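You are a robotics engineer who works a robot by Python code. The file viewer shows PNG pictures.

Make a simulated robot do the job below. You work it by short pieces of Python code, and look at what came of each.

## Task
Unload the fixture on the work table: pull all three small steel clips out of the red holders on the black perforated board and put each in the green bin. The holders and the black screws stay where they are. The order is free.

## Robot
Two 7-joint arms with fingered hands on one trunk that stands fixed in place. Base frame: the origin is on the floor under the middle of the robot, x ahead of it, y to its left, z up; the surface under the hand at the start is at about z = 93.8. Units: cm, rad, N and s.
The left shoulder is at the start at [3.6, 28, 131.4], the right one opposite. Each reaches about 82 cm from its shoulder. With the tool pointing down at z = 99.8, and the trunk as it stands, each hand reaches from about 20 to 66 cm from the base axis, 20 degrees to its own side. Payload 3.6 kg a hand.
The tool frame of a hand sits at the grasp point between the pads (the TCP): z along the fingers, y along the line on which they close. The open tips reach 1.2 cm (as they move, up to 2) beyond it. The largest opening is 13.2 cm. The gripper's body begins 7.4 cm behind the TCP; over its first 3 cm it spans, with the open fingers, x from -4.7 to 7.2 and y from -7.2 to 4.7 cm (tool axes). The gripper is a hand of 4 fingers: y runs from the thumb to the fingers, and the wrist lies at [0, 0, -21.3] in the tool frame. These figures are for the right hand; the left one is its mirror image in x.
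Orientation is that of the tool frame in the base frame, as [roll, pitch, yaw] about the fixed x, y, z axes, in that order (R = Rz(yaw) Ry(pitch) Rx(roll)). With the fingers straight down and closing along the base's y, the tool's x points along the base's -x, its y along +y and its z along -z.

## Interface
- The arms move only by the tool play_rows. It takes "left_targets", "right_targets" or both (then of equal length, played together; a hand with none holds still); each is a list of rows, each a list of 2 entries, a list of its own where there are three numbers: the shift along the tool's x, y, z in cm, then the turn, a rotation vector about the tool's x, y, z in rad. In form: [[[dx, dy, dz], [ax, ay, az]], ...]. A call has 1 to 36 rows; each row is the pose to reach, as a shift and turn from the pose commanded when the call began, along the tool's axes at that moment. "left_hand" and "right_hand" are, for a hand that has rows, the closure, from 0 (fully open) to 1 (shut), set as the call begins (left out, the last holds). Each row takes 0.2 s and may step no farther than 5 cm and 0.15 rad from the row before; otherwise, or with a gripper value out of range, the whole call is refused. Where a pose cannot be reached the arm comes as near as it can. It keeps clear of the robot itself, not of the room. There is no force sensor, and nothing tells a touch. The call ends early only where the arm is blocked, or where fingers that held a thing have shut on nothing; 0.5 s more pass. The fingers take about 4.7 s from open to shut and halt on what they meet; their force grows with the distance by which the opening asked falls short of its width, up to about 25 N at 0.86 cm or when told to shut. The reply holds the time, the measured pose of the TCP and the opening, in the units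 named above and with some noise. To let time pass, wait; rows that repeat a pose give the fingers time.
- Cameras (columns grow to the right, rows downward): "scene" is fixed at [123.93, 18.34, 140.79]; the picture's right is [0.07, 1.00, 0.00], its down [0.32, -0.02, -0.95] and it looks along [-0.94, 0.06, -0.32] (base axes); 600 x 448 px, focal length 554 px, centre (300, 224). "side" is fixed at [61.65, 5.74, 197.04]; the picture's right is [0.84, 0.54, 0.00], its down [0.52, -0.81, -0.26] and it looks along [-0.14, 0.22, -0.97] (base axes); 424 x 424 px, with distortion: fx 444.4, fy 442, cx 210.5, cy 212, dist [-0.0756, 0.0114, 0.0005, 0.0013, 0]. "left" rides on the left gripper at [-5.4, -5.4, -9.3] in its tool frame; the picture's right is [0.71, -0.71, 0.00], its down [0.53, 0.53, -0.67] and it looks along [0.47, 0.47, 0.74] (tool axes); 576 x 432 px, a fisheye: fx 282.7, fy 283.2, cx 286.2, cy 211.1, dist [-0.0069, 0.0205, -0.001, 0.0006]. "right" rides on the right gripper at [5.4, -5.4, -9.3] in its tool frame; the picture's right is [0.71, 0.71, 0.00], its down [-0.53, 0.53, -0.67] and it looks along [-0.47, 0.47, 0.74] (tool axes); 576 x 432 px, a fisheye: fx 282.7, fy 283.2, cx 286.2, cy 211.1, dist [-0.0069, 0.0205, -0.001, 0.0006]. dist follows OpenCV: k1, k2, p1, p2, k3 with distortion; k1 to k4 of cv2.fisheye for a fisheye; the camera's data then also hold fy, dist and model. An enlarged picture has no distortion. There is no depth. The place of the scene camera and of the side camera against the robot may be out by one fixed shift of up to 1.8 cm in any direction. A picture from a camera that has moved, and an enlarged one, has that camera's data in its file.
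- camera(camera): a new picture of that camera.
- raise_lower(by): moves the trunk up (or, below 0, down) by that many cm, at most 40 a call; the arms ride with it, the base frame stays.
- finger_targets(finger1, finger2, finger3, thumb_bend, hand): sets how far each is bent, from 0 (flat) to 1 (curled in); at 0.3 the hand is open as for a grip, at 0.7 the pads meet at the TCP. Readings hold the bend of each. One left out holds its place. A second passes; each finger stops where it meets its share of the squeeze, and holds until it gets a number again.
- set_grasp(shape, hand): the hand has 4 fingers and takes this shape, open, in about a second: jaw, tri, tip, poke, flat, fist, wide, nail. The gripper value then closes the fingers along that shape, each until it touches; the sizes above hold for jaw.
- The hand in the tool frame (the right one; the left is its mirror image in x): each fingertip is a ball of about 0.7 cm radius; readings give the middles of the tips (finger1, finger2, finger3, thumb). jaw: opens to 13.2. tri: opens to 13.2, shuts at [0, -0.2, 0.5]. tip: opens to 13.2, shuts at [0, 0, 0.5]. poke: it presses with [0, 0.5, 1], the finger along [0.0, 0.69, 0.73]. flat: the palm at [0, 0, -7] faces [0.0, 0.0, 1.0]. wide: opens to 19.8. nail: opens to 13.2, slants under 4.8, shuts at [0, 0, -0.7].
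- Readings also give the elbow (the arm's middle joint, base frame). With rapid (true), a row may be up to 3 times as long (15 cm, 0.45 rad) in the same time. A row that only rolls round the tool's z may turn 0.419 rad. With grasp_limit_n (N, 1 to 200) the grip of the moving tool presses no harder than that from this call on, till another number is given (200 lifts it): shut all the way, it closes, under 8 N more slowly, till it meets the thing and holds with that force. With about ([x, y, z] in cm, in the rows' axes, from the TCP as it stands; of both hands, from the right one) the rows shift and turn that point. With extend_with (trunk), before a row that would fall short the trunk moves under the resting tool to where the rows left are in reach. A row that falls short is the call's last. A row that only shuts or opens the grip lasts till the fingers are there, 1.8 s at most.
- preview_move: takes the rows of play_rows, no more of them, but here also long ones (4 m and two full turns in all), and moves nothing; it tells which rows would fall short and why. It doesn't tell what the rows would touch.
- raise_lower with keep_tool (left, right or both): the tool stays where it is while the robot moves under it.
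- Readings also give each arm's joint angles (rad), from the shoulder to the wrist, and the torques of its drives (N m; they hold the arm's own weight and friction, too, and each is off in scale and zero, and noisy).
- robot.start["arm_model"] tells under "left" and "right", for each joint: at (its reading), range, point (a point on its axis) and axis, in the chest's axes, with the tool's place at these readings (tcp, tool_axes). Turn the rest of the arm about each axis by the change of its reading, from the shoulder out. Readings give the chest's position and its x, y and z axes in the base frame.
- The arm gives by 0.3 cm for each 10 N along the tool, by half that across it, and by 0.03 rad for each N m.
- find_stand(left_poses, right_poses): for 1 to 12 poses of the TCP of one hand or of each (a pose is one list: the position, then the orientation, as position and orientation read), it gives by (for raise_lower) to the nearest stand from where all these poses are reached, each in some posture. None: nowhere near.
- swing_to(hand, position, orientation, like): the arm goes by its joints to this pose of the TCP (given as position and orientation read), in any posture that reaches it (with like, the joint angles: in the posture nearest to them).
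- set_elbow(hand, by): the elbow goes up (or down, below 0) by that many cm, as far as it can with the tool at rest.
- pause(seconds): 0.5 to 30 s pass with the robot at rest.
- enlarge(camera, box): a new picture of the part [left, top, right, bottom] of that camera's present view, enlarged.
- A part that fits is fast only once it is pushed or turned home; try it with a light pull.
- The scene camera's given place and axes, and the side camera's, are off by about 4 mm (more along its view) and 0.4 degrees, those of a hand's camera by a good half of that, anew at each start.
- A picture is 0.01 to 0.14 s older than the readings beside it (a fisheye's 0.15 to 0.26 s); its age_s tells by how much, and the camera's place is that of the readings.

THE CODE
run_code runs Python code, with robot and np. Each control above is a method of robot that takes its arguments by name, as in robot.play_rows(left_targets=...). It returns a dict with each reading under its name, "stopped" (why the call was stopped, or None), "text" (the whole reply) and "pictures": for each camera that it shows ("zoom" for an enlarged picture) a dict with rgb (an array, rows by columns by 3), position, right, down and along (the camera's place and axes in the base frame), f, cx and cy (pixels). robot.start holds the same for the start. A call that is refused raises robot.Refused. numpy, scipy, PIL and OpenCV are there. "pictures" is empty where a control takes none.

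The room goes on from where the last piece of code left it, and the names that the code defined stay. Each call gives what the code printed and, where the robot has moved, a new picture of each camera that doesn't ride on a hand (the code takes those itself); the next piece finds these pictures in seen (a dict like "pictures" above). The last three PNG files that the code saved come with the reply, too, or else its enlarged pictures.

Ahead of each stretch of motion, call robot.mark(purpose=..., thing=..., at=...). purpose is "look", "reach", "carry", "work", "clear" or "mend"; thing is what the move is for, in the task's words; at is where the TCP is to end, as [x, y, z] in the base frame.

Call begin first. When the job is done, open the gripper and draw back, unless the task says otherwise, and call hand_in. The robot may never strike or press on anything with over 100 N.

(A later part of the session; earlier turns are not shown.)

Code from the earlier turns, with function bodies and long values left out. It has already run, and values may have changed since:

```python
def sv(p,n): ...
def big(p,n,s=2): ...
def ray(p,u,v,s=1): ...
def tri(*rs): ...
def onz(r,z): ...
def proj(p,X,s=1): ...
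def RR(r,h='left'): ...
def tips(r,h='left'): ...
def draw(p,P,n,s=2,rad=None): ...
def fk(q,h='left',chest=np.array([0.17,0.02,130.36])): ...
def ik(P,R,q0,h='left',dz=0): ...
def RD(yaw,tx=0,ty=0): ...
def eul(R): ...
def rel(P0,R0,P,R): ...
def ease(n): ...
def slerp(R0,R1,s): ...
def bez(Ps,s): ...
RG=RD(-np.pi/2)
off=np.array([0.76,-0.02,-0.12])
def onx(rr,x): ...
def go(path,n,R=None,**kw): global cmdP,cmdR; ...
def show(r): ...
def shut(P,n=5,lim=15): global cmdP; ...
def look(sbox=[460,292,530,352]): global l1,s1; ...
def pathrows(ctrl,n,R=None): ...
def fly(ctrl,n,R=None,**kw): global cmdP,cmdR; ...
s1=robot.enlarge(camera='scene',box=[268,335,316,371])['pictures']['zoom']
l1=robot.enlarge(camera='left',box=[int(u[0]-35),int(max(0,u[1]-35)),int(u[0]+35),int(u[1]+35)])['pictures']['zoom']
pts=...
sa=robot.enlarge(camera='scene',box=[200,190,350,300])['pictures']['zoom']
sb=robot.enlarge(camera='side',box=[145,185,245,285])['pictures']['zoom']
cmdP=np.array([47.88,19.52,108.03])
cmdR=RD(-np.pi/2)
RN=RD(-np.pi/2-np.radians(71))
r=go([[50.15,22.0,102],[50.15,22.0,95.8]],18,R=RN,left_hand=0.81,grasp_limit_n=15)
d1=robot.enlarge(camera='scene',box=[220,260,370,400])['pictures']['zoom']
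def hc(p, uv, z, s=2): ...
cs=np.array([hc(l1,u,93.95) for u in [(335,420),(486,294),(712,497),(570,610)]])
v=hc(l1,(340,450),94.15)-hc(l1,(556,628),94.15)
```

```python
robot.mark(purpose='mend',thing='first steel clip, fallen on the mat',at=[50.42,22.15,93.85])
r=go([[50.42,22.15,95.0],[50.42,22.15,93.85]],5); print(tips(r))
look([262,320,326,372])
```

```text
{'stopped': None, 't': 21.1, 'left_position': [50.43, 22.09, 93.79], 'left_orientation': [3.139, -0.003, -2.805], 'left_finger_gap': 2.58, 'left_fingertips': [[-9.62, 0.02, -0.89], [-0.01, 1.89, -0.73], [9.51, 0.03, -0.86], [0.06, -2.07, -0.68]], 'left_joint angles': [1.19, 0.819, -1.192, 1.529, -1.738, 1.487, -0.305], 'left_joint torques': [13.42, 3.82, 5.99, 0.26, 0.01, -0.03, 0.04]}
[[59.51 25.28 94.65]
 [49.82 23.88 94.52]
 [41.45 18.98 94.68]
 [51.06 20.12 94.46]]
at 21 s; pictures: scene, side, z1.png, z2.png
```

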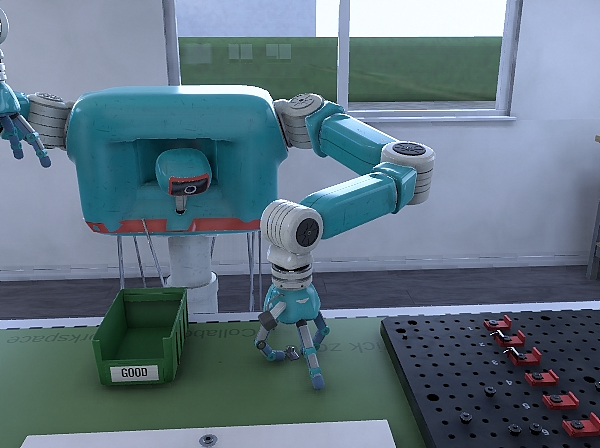

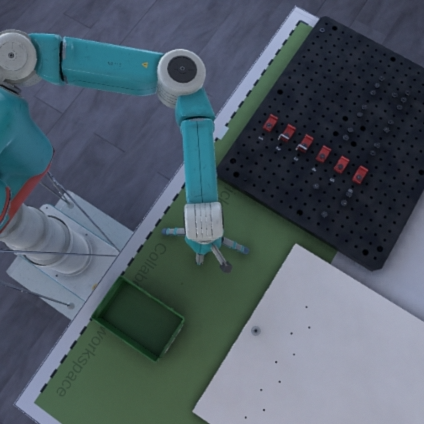

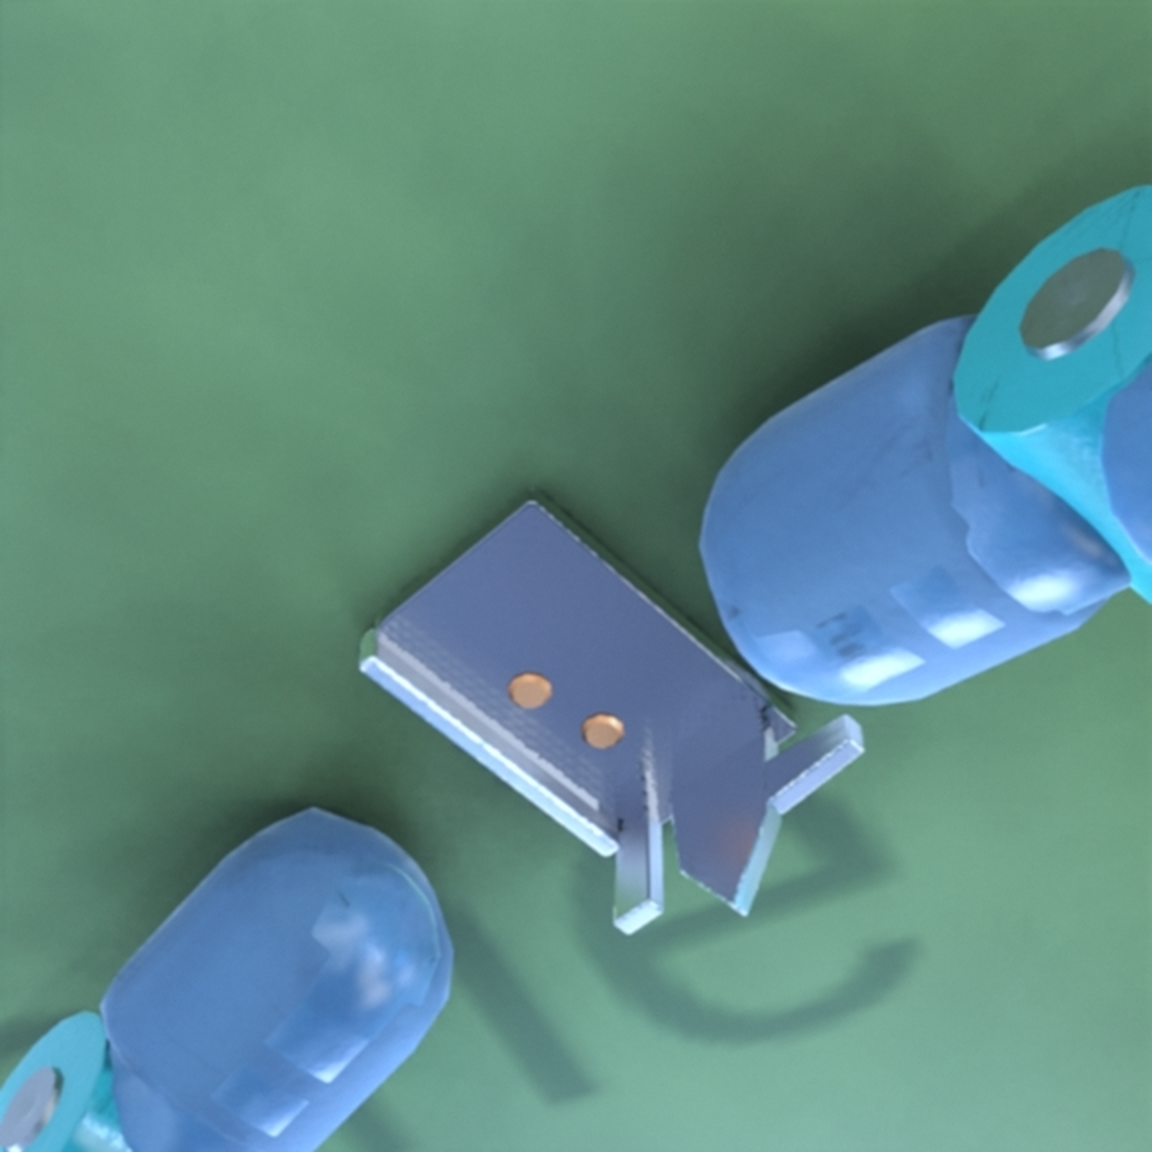

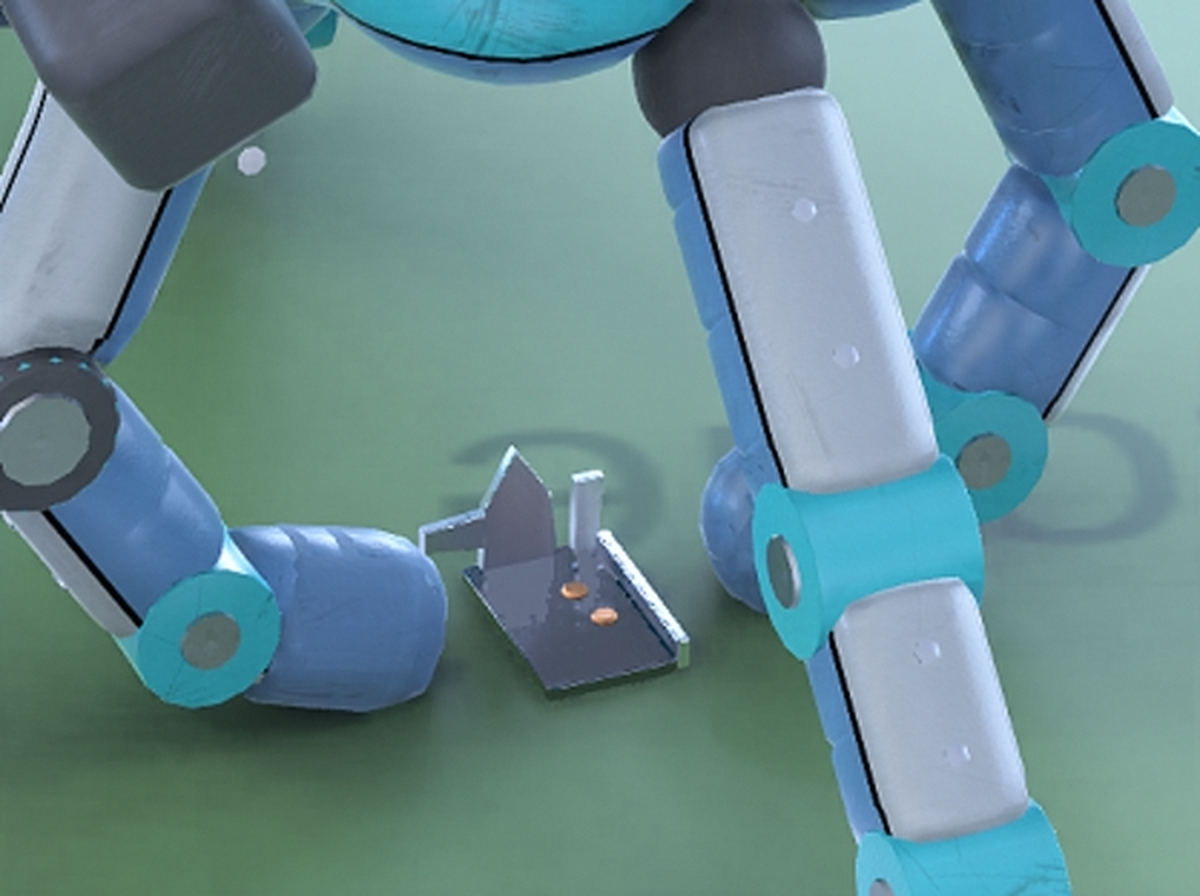

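```python
print(hc(l1,(530,690),93.98),hc(l1,(603,730),93.98))
P=cmdP+[0,0,-0.2]
r=robot.play_rows(left_targets=[rel(cmdP,cmdR,P,cmdR)]); cmdP=P; show(r)
```

```text
[50.58 22.21 93.98] [50.15 21.97 93.98]
{'stopped': None, 't': 21.7, 'left_position': [50.47, 21.99, 93.8], 'left_orientation': [3.139, -0.001, -2.805], 'left_finger_gap': 2.61, 'left_fingertips': [[-9.62, 0.02, -0.89], [-0.01, 1.89, -0.73], [9.51, 0.03, -0.86], [0.06, -2.07, -0.68]], 'left_joint angles': [1.19, 0.819, -1.192, 1.529, -1.74, 1.484, -0.305], 'left_joint torques': [11.39, 3.3, 5.17, -0.01, 0.02, -0.08, 0.03]}
at 22 s; pictures: scene, side
```

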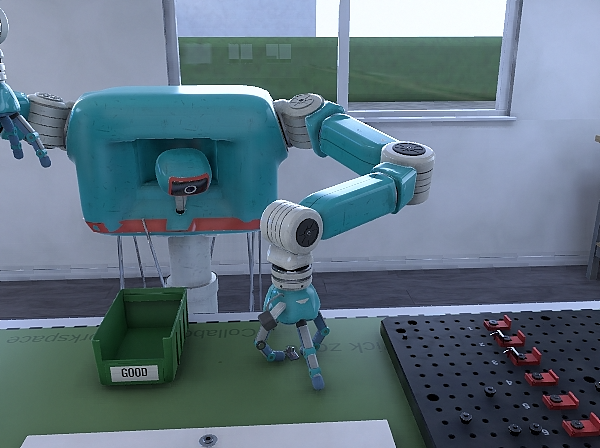

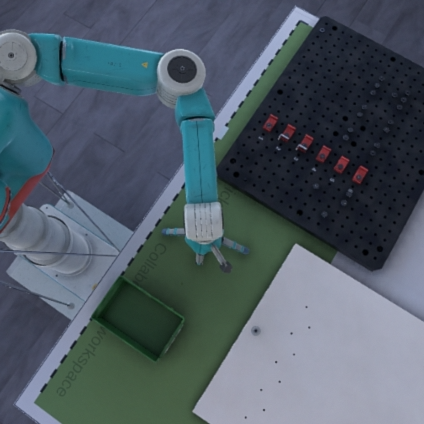

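```python
r=shut(cmdP,n=1,lim=5); look([262,320,326,372])
```

```text
{'stopped': None, 't': 23.2, 'left_position': [50.45, 21.97, 93.82], 'left_orientation': [3.14, -0.001, -2.805], 'left_finger_gap': 0.97, 'left_fingertips': [[-9.18, 0.07, -0.61], [0.02, 1.08, -0.72], [9.28, -0.02, -0.5], [0.04, -1.12, -0.66]], 'left_joint angles': [1.19, 0.819, -1.192, 1.529, -1.74, 1.484, -0.305], 'left_joint torques': [11.55, 3.59, 4.95, 0.1, 0.07, 0.07, 0.04]}
at 23 s; pictures: scene, side, z1.png, z2.png
```

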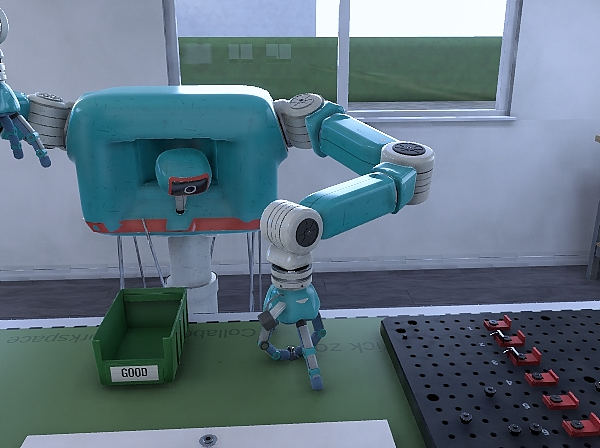

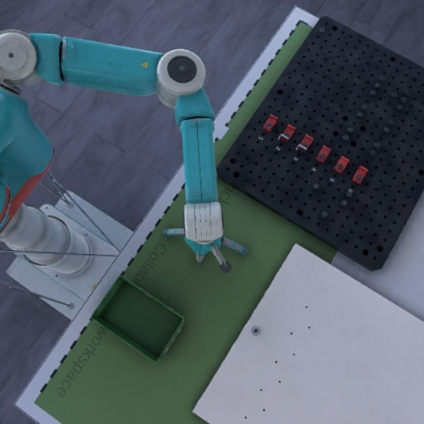

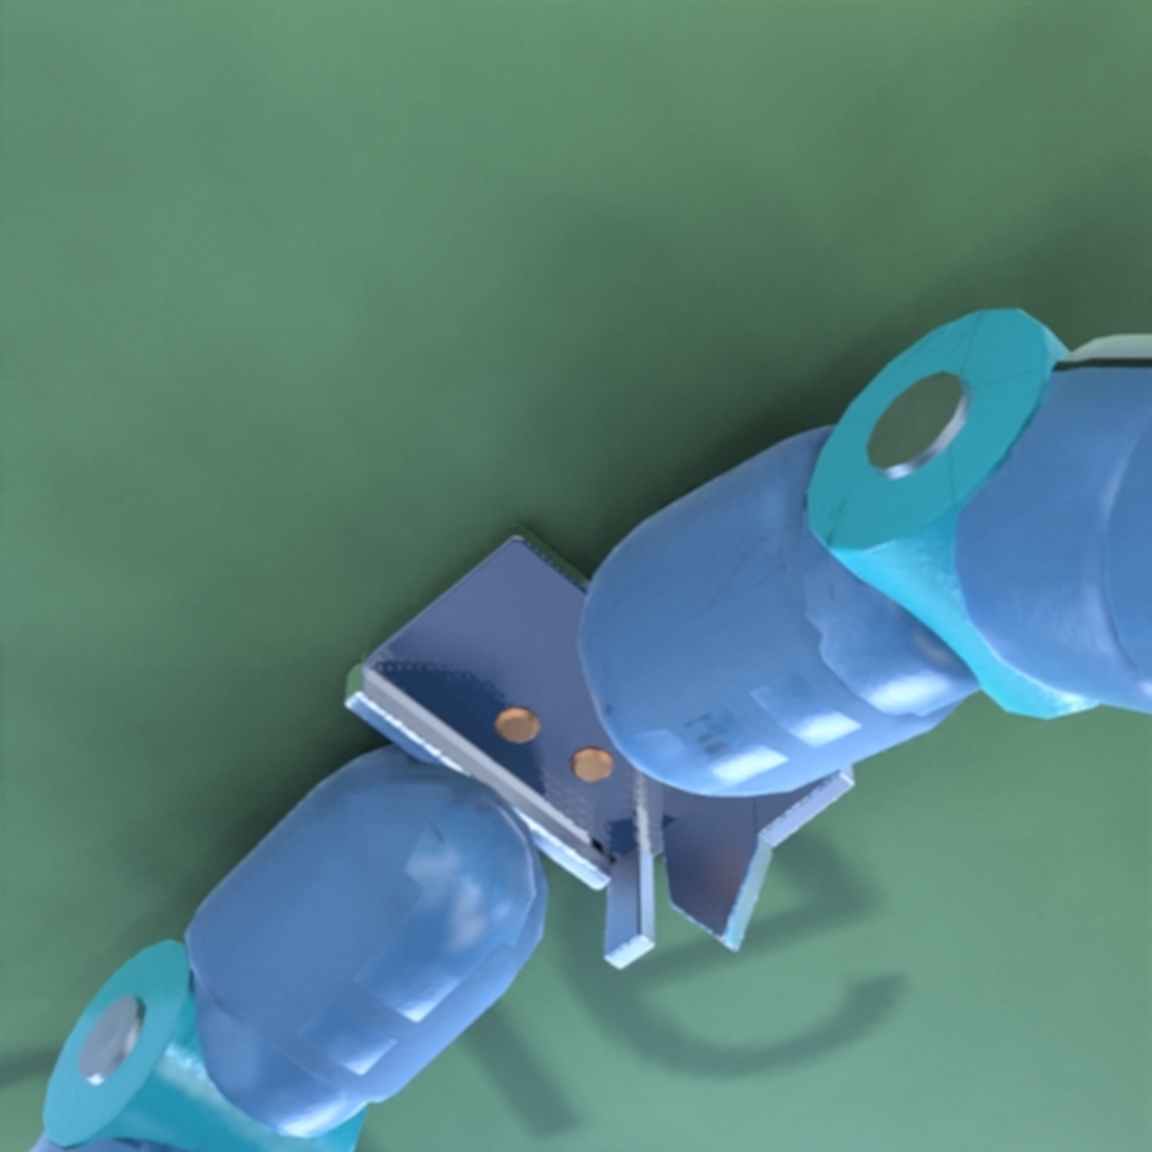

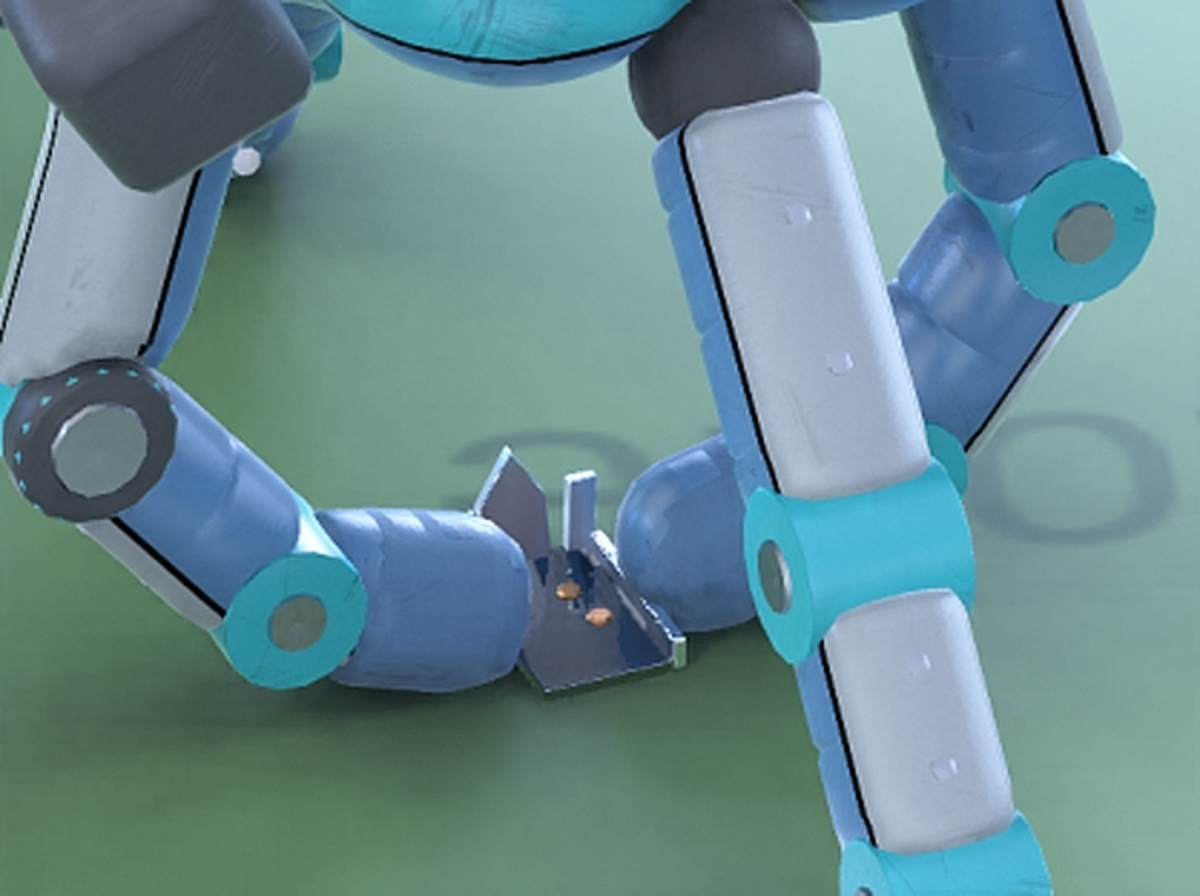

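```python
robot.mark(purpose='mend',thing='first steel clip, lifted off the mat',at=list(cmdP+[0,0,2.0]))
rows=[rel(cmdP,cmdR,cmdP+[0,0,h],cmdR) for h in (0.4,1.2,2.0)]
r=robot.play_rows(left_targets=rows); cmdP=cmdP+[0,0,2.0]; show(r); look([262,315,326,367])
```

```text
{'stopped': None, 't': 24.3, 'left_position': [50.35, 22.15, 95.44], 'left_orientation': [3.139, -0.003, -2.805], 'left_finger_gap': 0.81, 'left_fingertips': [[-8.48, -0.05, -0.05], [0.02, 1.08, -0.72], [8.5, -0.02, -0.18], [0.08, -1.11, -0.64]], 'left_joint angles': [1.215, 0.834, -1.178, 1.545, -1.714, 1.515, -0.302], 'left_joint torques': [13.4, 4.29, 6.42, 0.38, 0.11, 0.04, 0.07]}
at 24 s; pictures: scene, side, z1.png, z2.png
```

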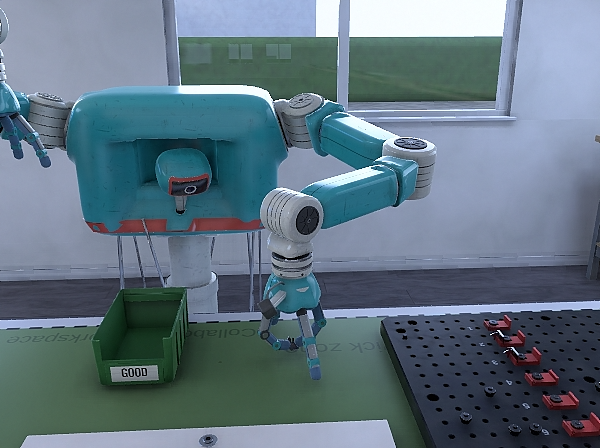

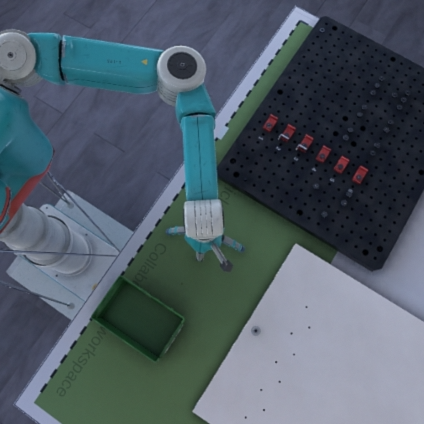

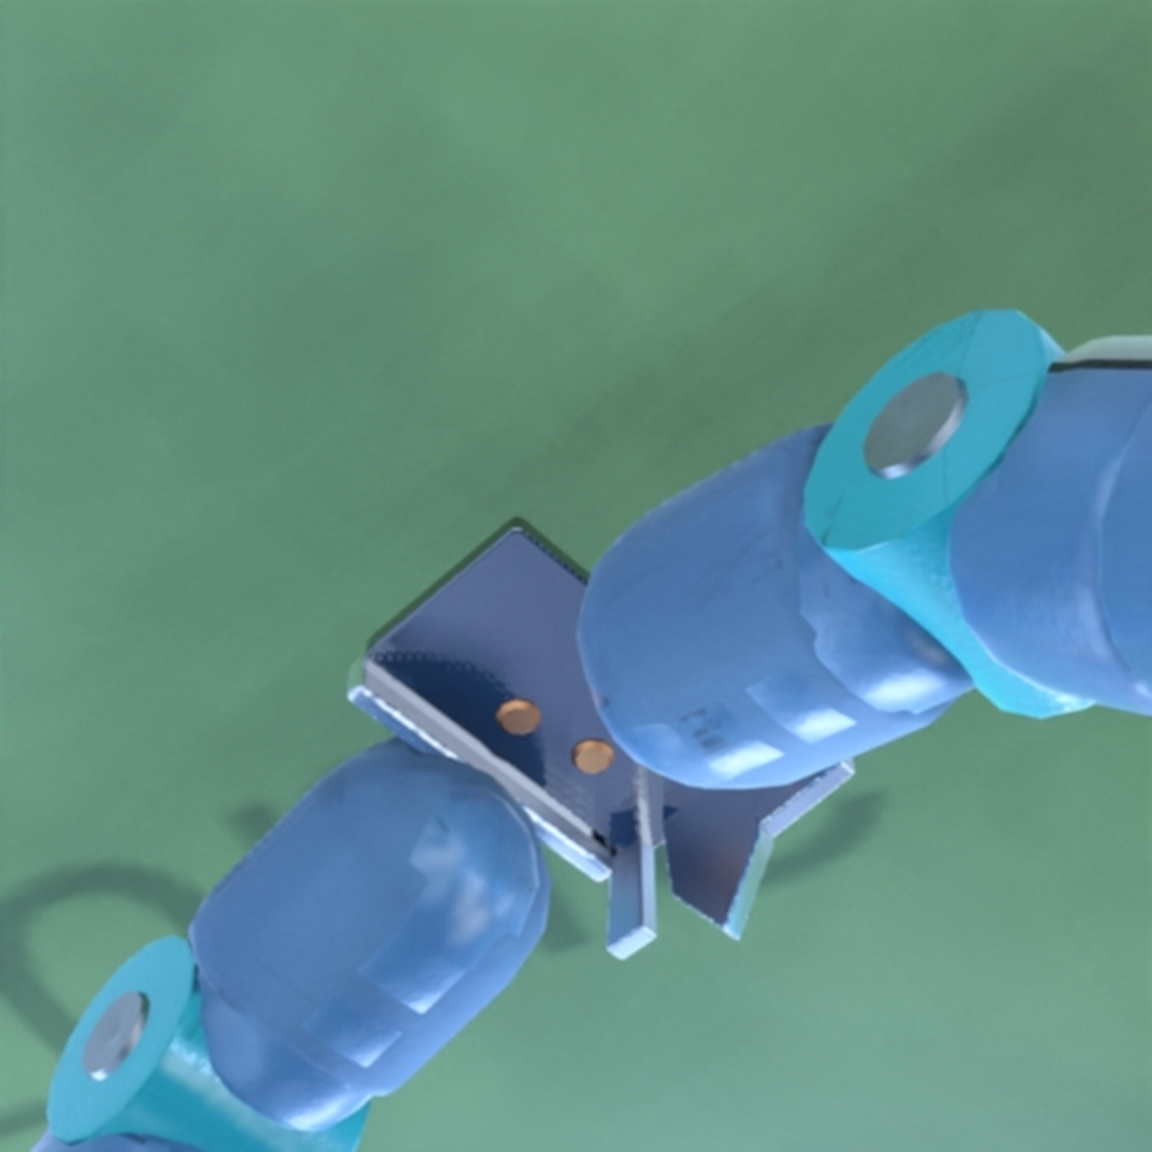

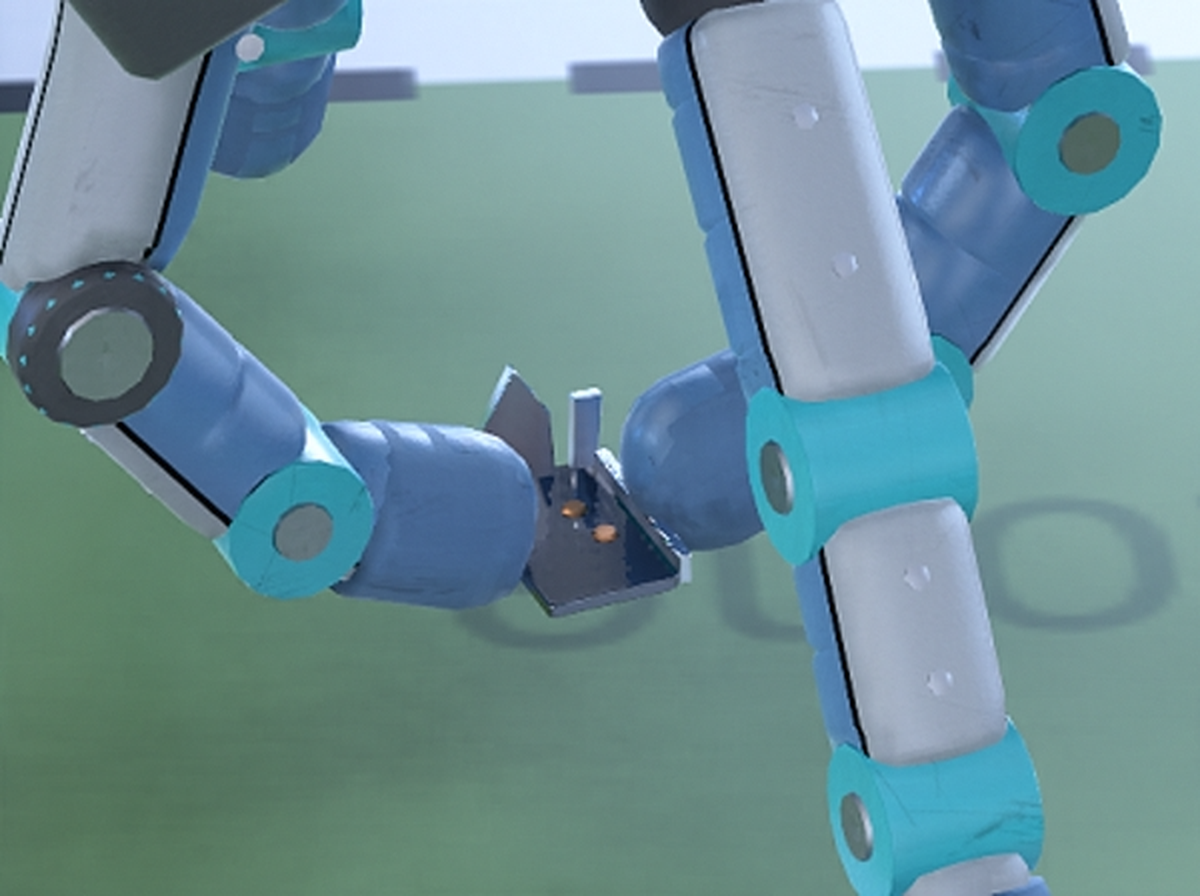

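```python
B=np.array([48.2,-0.4,103.3])
ctrl=[cmdP+[0,0,8],cmdP+[0,0,12],B+[0,5,3],B+[0,0,2],B]
Pts,rows=pathrows(ctrl,16,RG); print(Pts)
assert all(p[2]>103.2 for p in Pts if p[1]<17)
robot.mark(purpose='carry',thing='first steel clip to the green bin',at=[48.2,-0.4,98.8])
r=fly(ctrl,16,RG)
look([70,225,220,395])
d1=robot.enlarge(camera='side',box=[75,258,195,378])['pictures']['zoom']; big(d1,'z3.png')
```

```text
[[ 50.42  22.15  96.53]
 [ 50.42  22.12  97.86]
 [ 50.4   21.96  99.51]
 [ 50.33  21.44 101.33]
 [ 50.19  20.29 103.03]
 [ 49.97  18.4  104.34]
 [ 49.7   16.   105.18]
 [ 49.4   13.31 105.64]
 [ 49.11  10.54 105.82]
 [ 48.84   7.83 105.78]
 [ 48.61   5.33 105.58]
 [ 48.42   3.14 105.24]
 [ 48.29   1.41 104.8 ]
 [ 48.22   0.25 104.27]
 [ 48.2   -0.3  103.73]
 [ 48.2   -0.4  103.3 ]]
every row is in reach
left fingertips at the last pose, as now bent (base frame): [[48.2, 8.1, 103.4], [47.1, -0.4, 104.0], [48.2, -8.9, 103.4], [49.3, -0.4, 103.9]]
{'stopped': None, 't': 27.9, 'left_position': [48.29, -0.43, 103.26], 'left_orientation': [3.138, 0.0, -1.572], 'left_finger_gap': 0.83, 'left_fingertips': [[-7.93, 0.02, 0.2], [0.0, 1.13, -0.57], [7.97, 0.09, 0.17], [0.08, -1.13, -0.66]], 'left_joint angles': [1.518, 0.305, -1.169, 1.243, -1.655, 1.648, 1.215], 'left_joint torques': [13.45, 3.31, 5.69, 0.22, 0.01, -0.04, 0.07]}
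at 28 s; pictures: scene, side, z1.png, z2.png, z3.png
```

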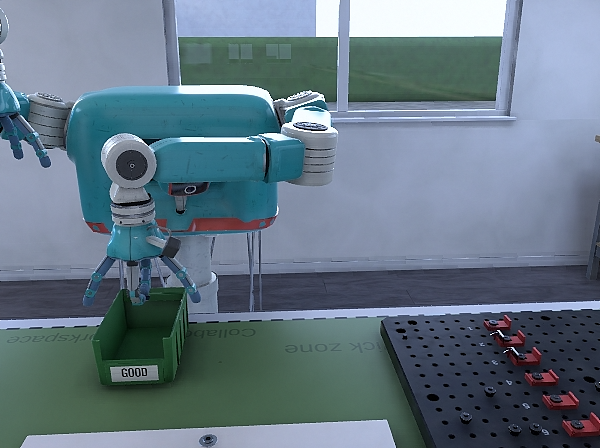

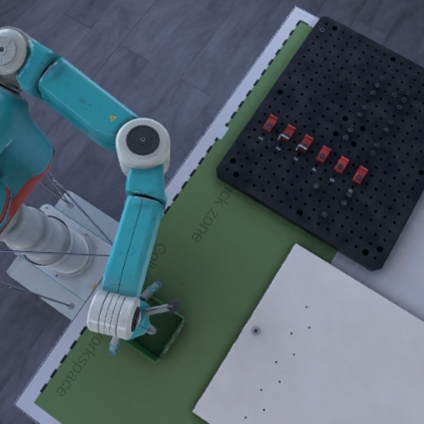

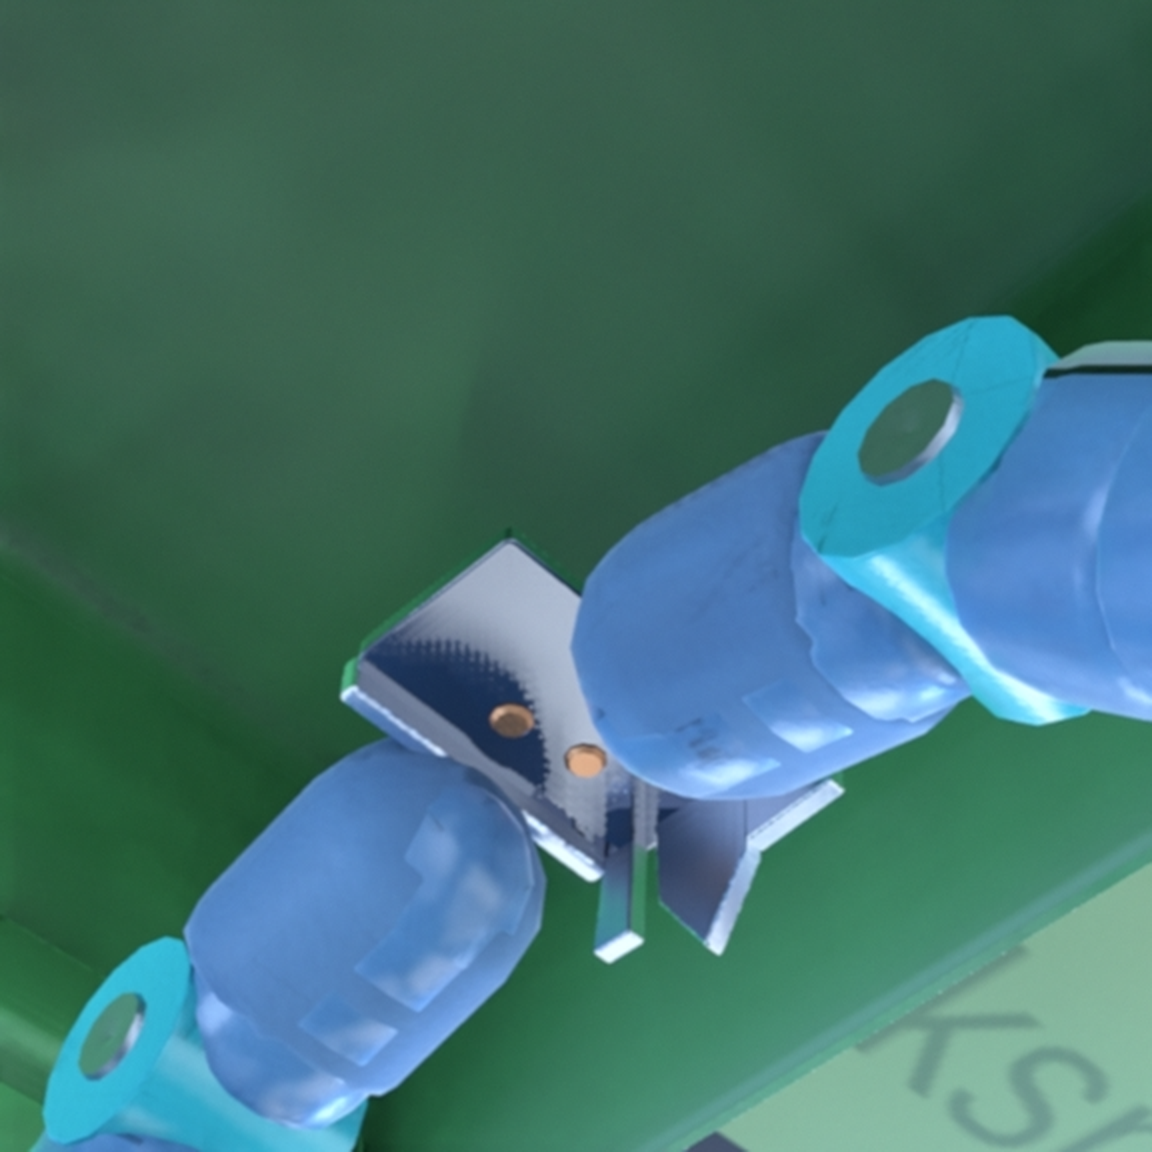

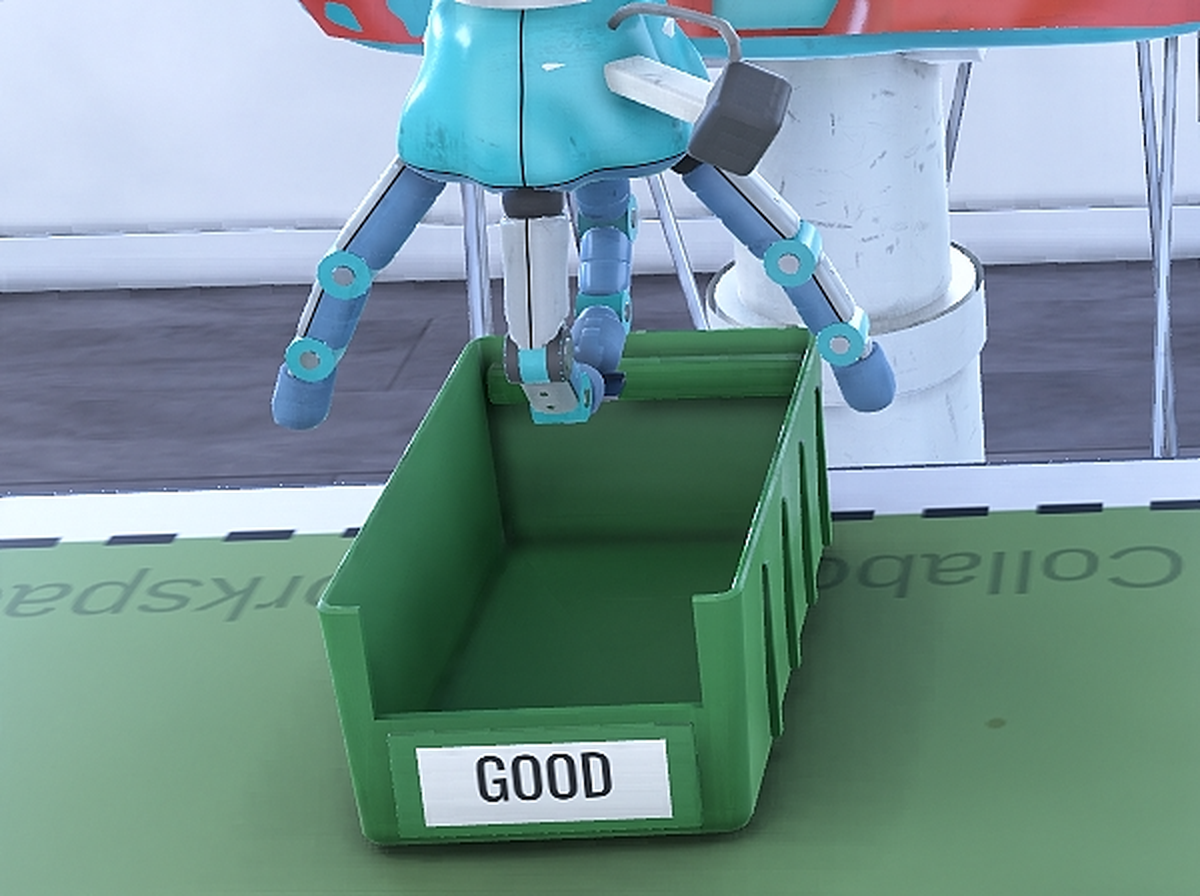

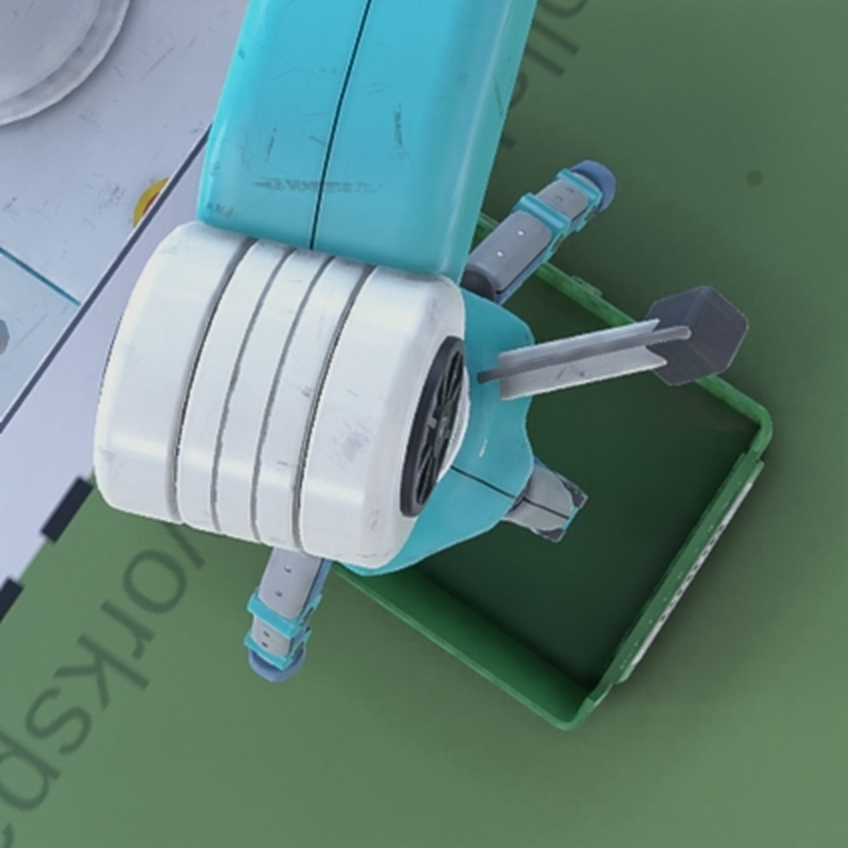

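```python
print('tips',tri(ray(s1,300,402,2),ray(d1,276,654,2)),tri(ray(s1,868,386,2),ray(d1,588,187,2)))
for k,uv in dict(Ltip=(330,415),Ldist=(337,362),Lmid=(358,320),Lmj=(369,285),Lprox=(392,255),Rtip=(845,400),Rdist=(816,350),Rmid=(795,315),Rmj=(768,280),Rprox=(750,250)).items(): print(k,onx(ray(s1,*uv,2),47.55))
for k,uv in dict(fl=(468,340),nl=(318,600),fr=(820,335),nr=(744,592)).items(): print(k,onz(ray(s1,*uv,2),101.4))
```

```text
tips (array([ 47.33,  -8.44, 103.32]), [0.27, 0.27]) (array([ 47.33,   7.6 , 103.27]), [0.17, 0.17])
Ltip [ 47.55  -7.3  103.  ]
Ldist [ 47.55  -6.92 104.64]
Lmid [ 47.55  -6.19 105.92]
Lmj [ 47.55  -5.77 106.97]
Lprox [ 47.55  -5.05 107.86]
Rtip [ 47.55   7.12 102.98]
Rdist [ 47.55   6.41 104.58]
Rmid [ 47.55   5.89 105.69]
Rmj [ 47.55   5.21 106.79]
Rprox [ 47.55   4.78 107.72]
fl [ 39.38  -5.55 101.4 ]
nl [ 55.07  -5.71 101.4 ]
fr [ 39.77   5.35 101.4 ]
nr [ 55.42   5.32 101.4 ]
at 28 s; pictures: none, as the robot has not moved
```

```python
r=go([[48.2,-0.3,101.5],[48.2,-0.3,98.75]],6)
robot.mark(purpose='clear',thing='first steel clip in the green bin',at=[48.2,-0.3,104.5])
r=robot.play_rows(left_targets=[[[0,0,0],[0,0,0]]],left_hand=0.8); show(r)
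look([70,255,220,395])
```

```text
{'stopped': None, 't': 29.5, 'left_position': [48.25, -0.36, 98.65], 'left_orientation': [3.138, -0.002, -1.573], 'left_finger_gap': 0.78, 'left_fingertips': [[-7.93, 0.02, 0.2], [0.0, 1.05, -0.77], [7.97, 0.09, 0.17], [0.05, -1.09, -0.62]], 'left_joint angles': [1.452, 0.288, -1.22, 1.236, -1.705, 1.576, 1.206], 'left_joint torques': [13.5, 2.67, 5.64, 0.25, 0.0, -0.01, 0.05]}
{'stopped': None, 't': 31.0, 'left_position': [48.24, -0.36, 98.67], 'left_orientation': [3.138, -0.002, -1.573], 'left_finger_gap': 2.61, 'left_fingertips': [[-9.48, 0.02, -0.88], [0.0, 2.05, -0.59], [9.45, -0.02, -0.79], [-0.02, -1.99, -0.64]], 'left_joint angles': [1.452, 0.288, -1.218, 1.236, -1.705, 1.576, 1.206], 'left_joint torques': [13.68, 3.05, 5.68, 0.28, 0.04, 0.02, 0.06]}
at 31 s; pictures: scene, side, z1.png, z2.png
```

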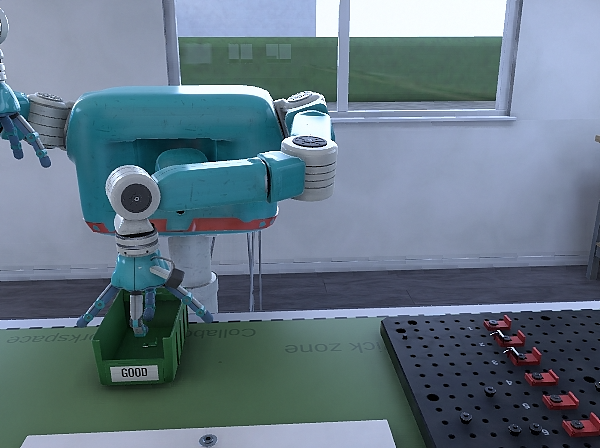

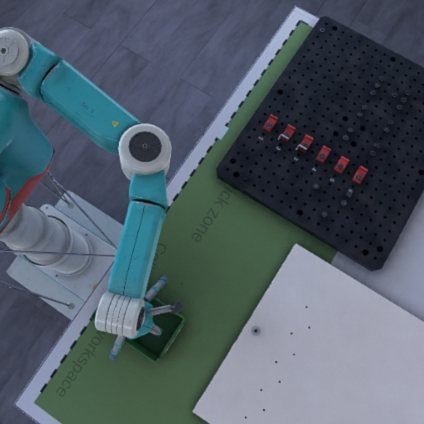

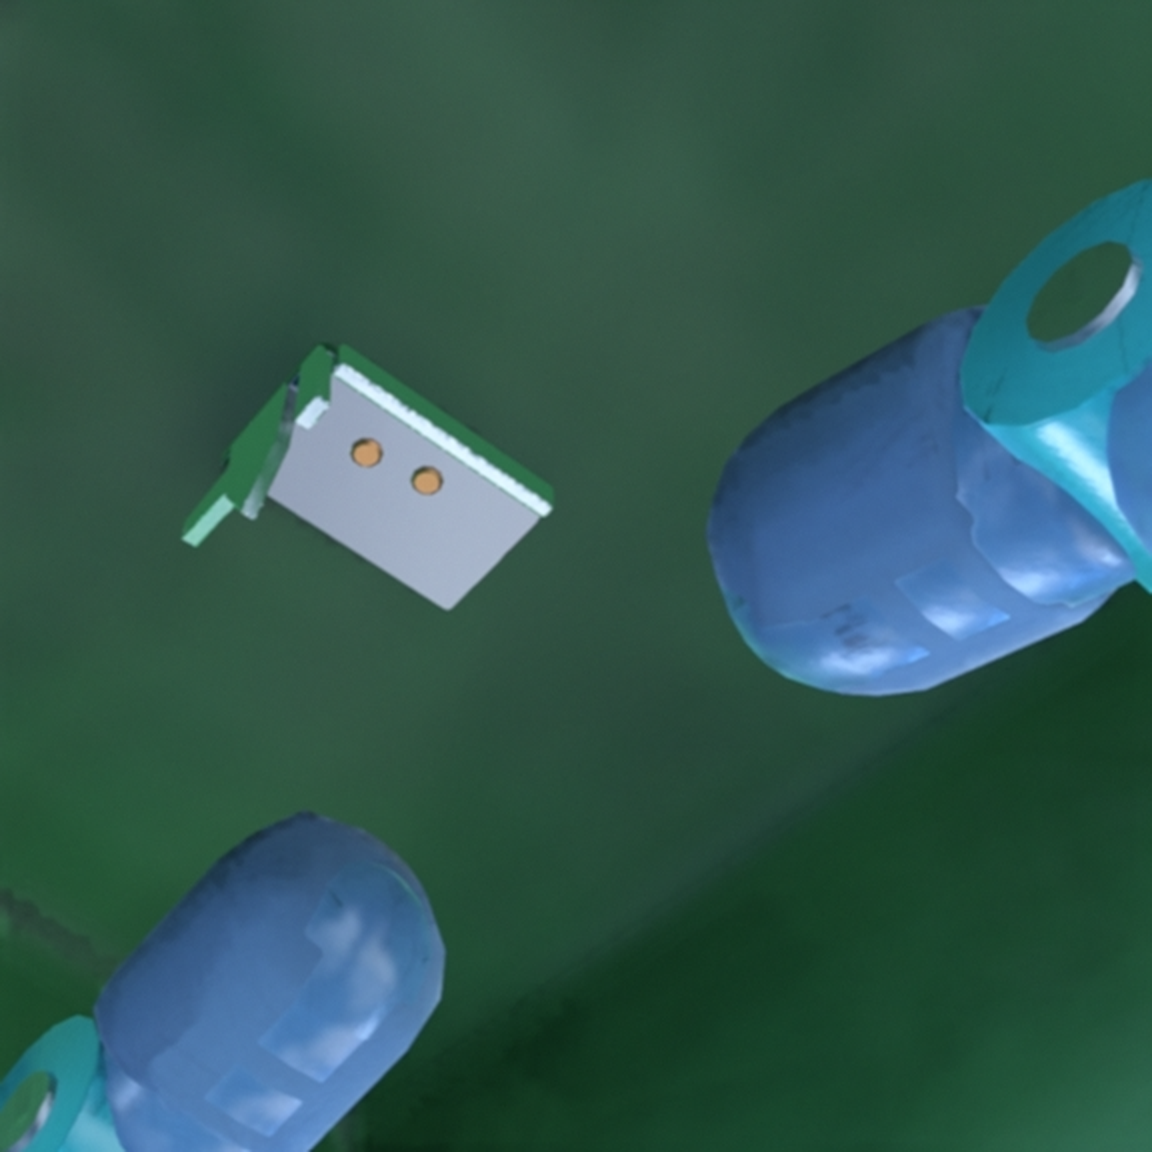

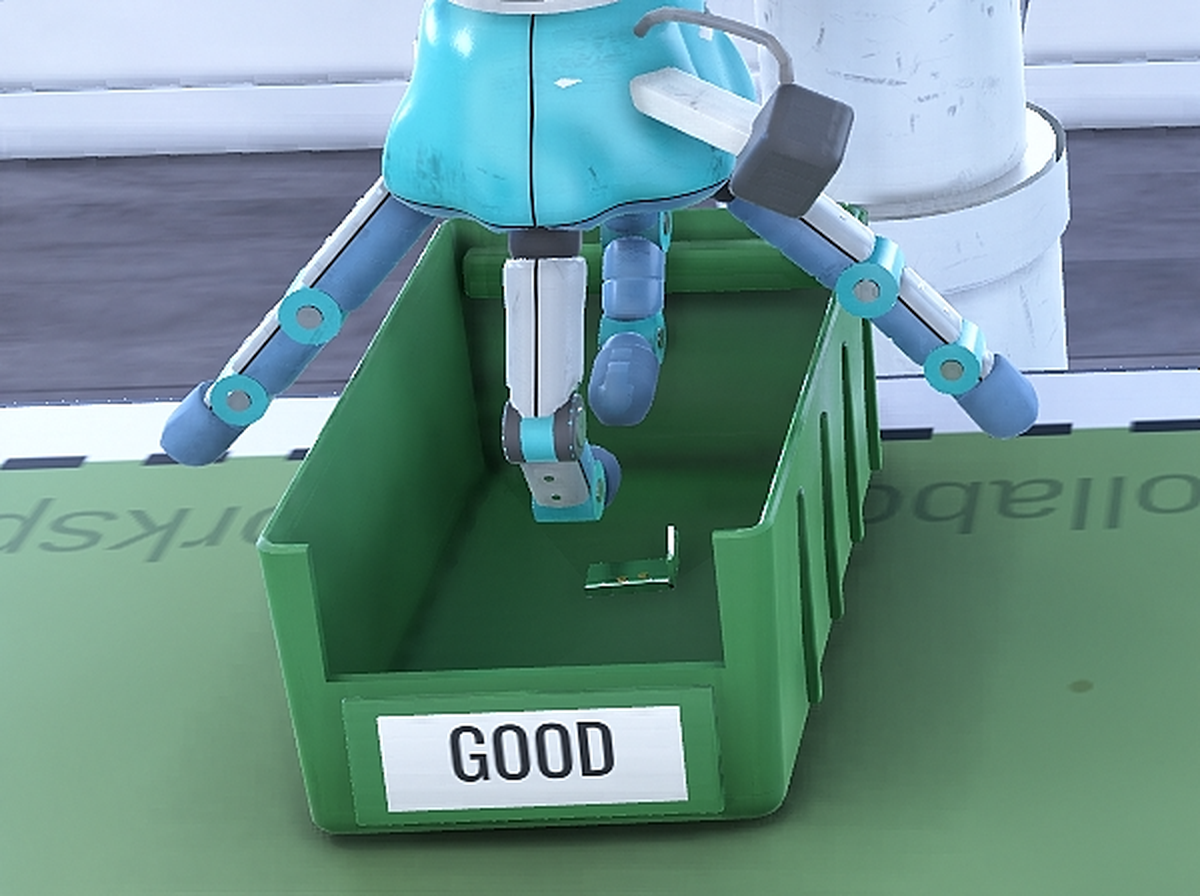

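```python
r=go([[48.2,-0.3,103],[48.2,0.2,104.8]],5)
G2=np.array([52.8,53.82,98.22])
robot.mark(purpose='reach',thing='second steel clip',at=list(G2))
r=robot.set_grasp(shape='tip',hand='left')
ctrl=[cmdP+[0,15,2],G2+[0,-3,8],G2+[0,0,7],G2+[0,0,5],G2+[0,0,2],G2]
Pts,rows=pathrows(ctrl,26); print(Pts[-9:])
r=fly(ctrl,26,left_hand=0.75,grasp_limit_n=15); print(tips(r))
look([472,305,542,365])
d1=robot.enlarge(camera='side',box=[257,110,312,165])['pictures']['zoom']; big(d1,'z3.png')
```

```text
{'stopped': None, 't': 32.4, 'left_position': [48.12, 0.18, 104.81], 'left_orientation': [3.138, -0.002, -1.573], 'left_finger_gap': 2.61, 'left_fingertips': [[-9.59, 0.04, -0.94], [0.0, 2.05, -0.59], [9.45, -0.02, -0.79], [-0.02, -1.99, -0.64]], 'left_joint angles': [1.538, 0.335, -1.159, 1.267, -1.63, 1.665, 1.218], 'left_joint torques': [13.94, 3.5, 5.83, -0.31, 0.1, 0.09, 0.0]}
[[ 52.51  50.76 103.97]
 [ 52.66  52.29 103.21]
 [ 52.75  53.2  102.32]
 [ 52.79  53.62 101.39]
 [ 52.8   53.77 100.5 ]
 [ 52.8   53.81  99.71]
 [ 52.8   53.82  99.06]
 [ 52.8   53.82  98.56]
 [ 52.8   53.82  98.22]]
every row is in reach
left fingertips at the last pose, as now bent (base frame): [[52.7, 63.4, 99.1], [45.5, 53.8, 97.6], [52.7, 44.3, 99.0], [59.9, 53.8, 97.6]]
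{'stopped': None, 't': 39.0, 'left_position': [52.73, 53.86, 98.14], 'left_orientation': [3.138, -0.002, -1.573], 'left_finger_gap': 3.26, 'left_fingertips': [[-9.59, 0.04, -0.94], [0.03, 2.35, 0.46], [9.4, -0.03, -0.8], [-0.04, -2.39, 0.49]], 'left_joint angles': [1.091, 1.187, -1.045, 1.014, -1.595, 1.51, 0.038], 'left_joint torques': [11.55, 6.23, 5.2, -0.39, 0.06, -0.04, 0.04]}
[[52.71 63.45 99.06]
 [50.38 53.83 97.69]
 [52.74 44.46 98.96]
 [55.12 53.89 97.64]]
at 39 s; pictures: scene, side, z1.png, z2.png, z3.png
```

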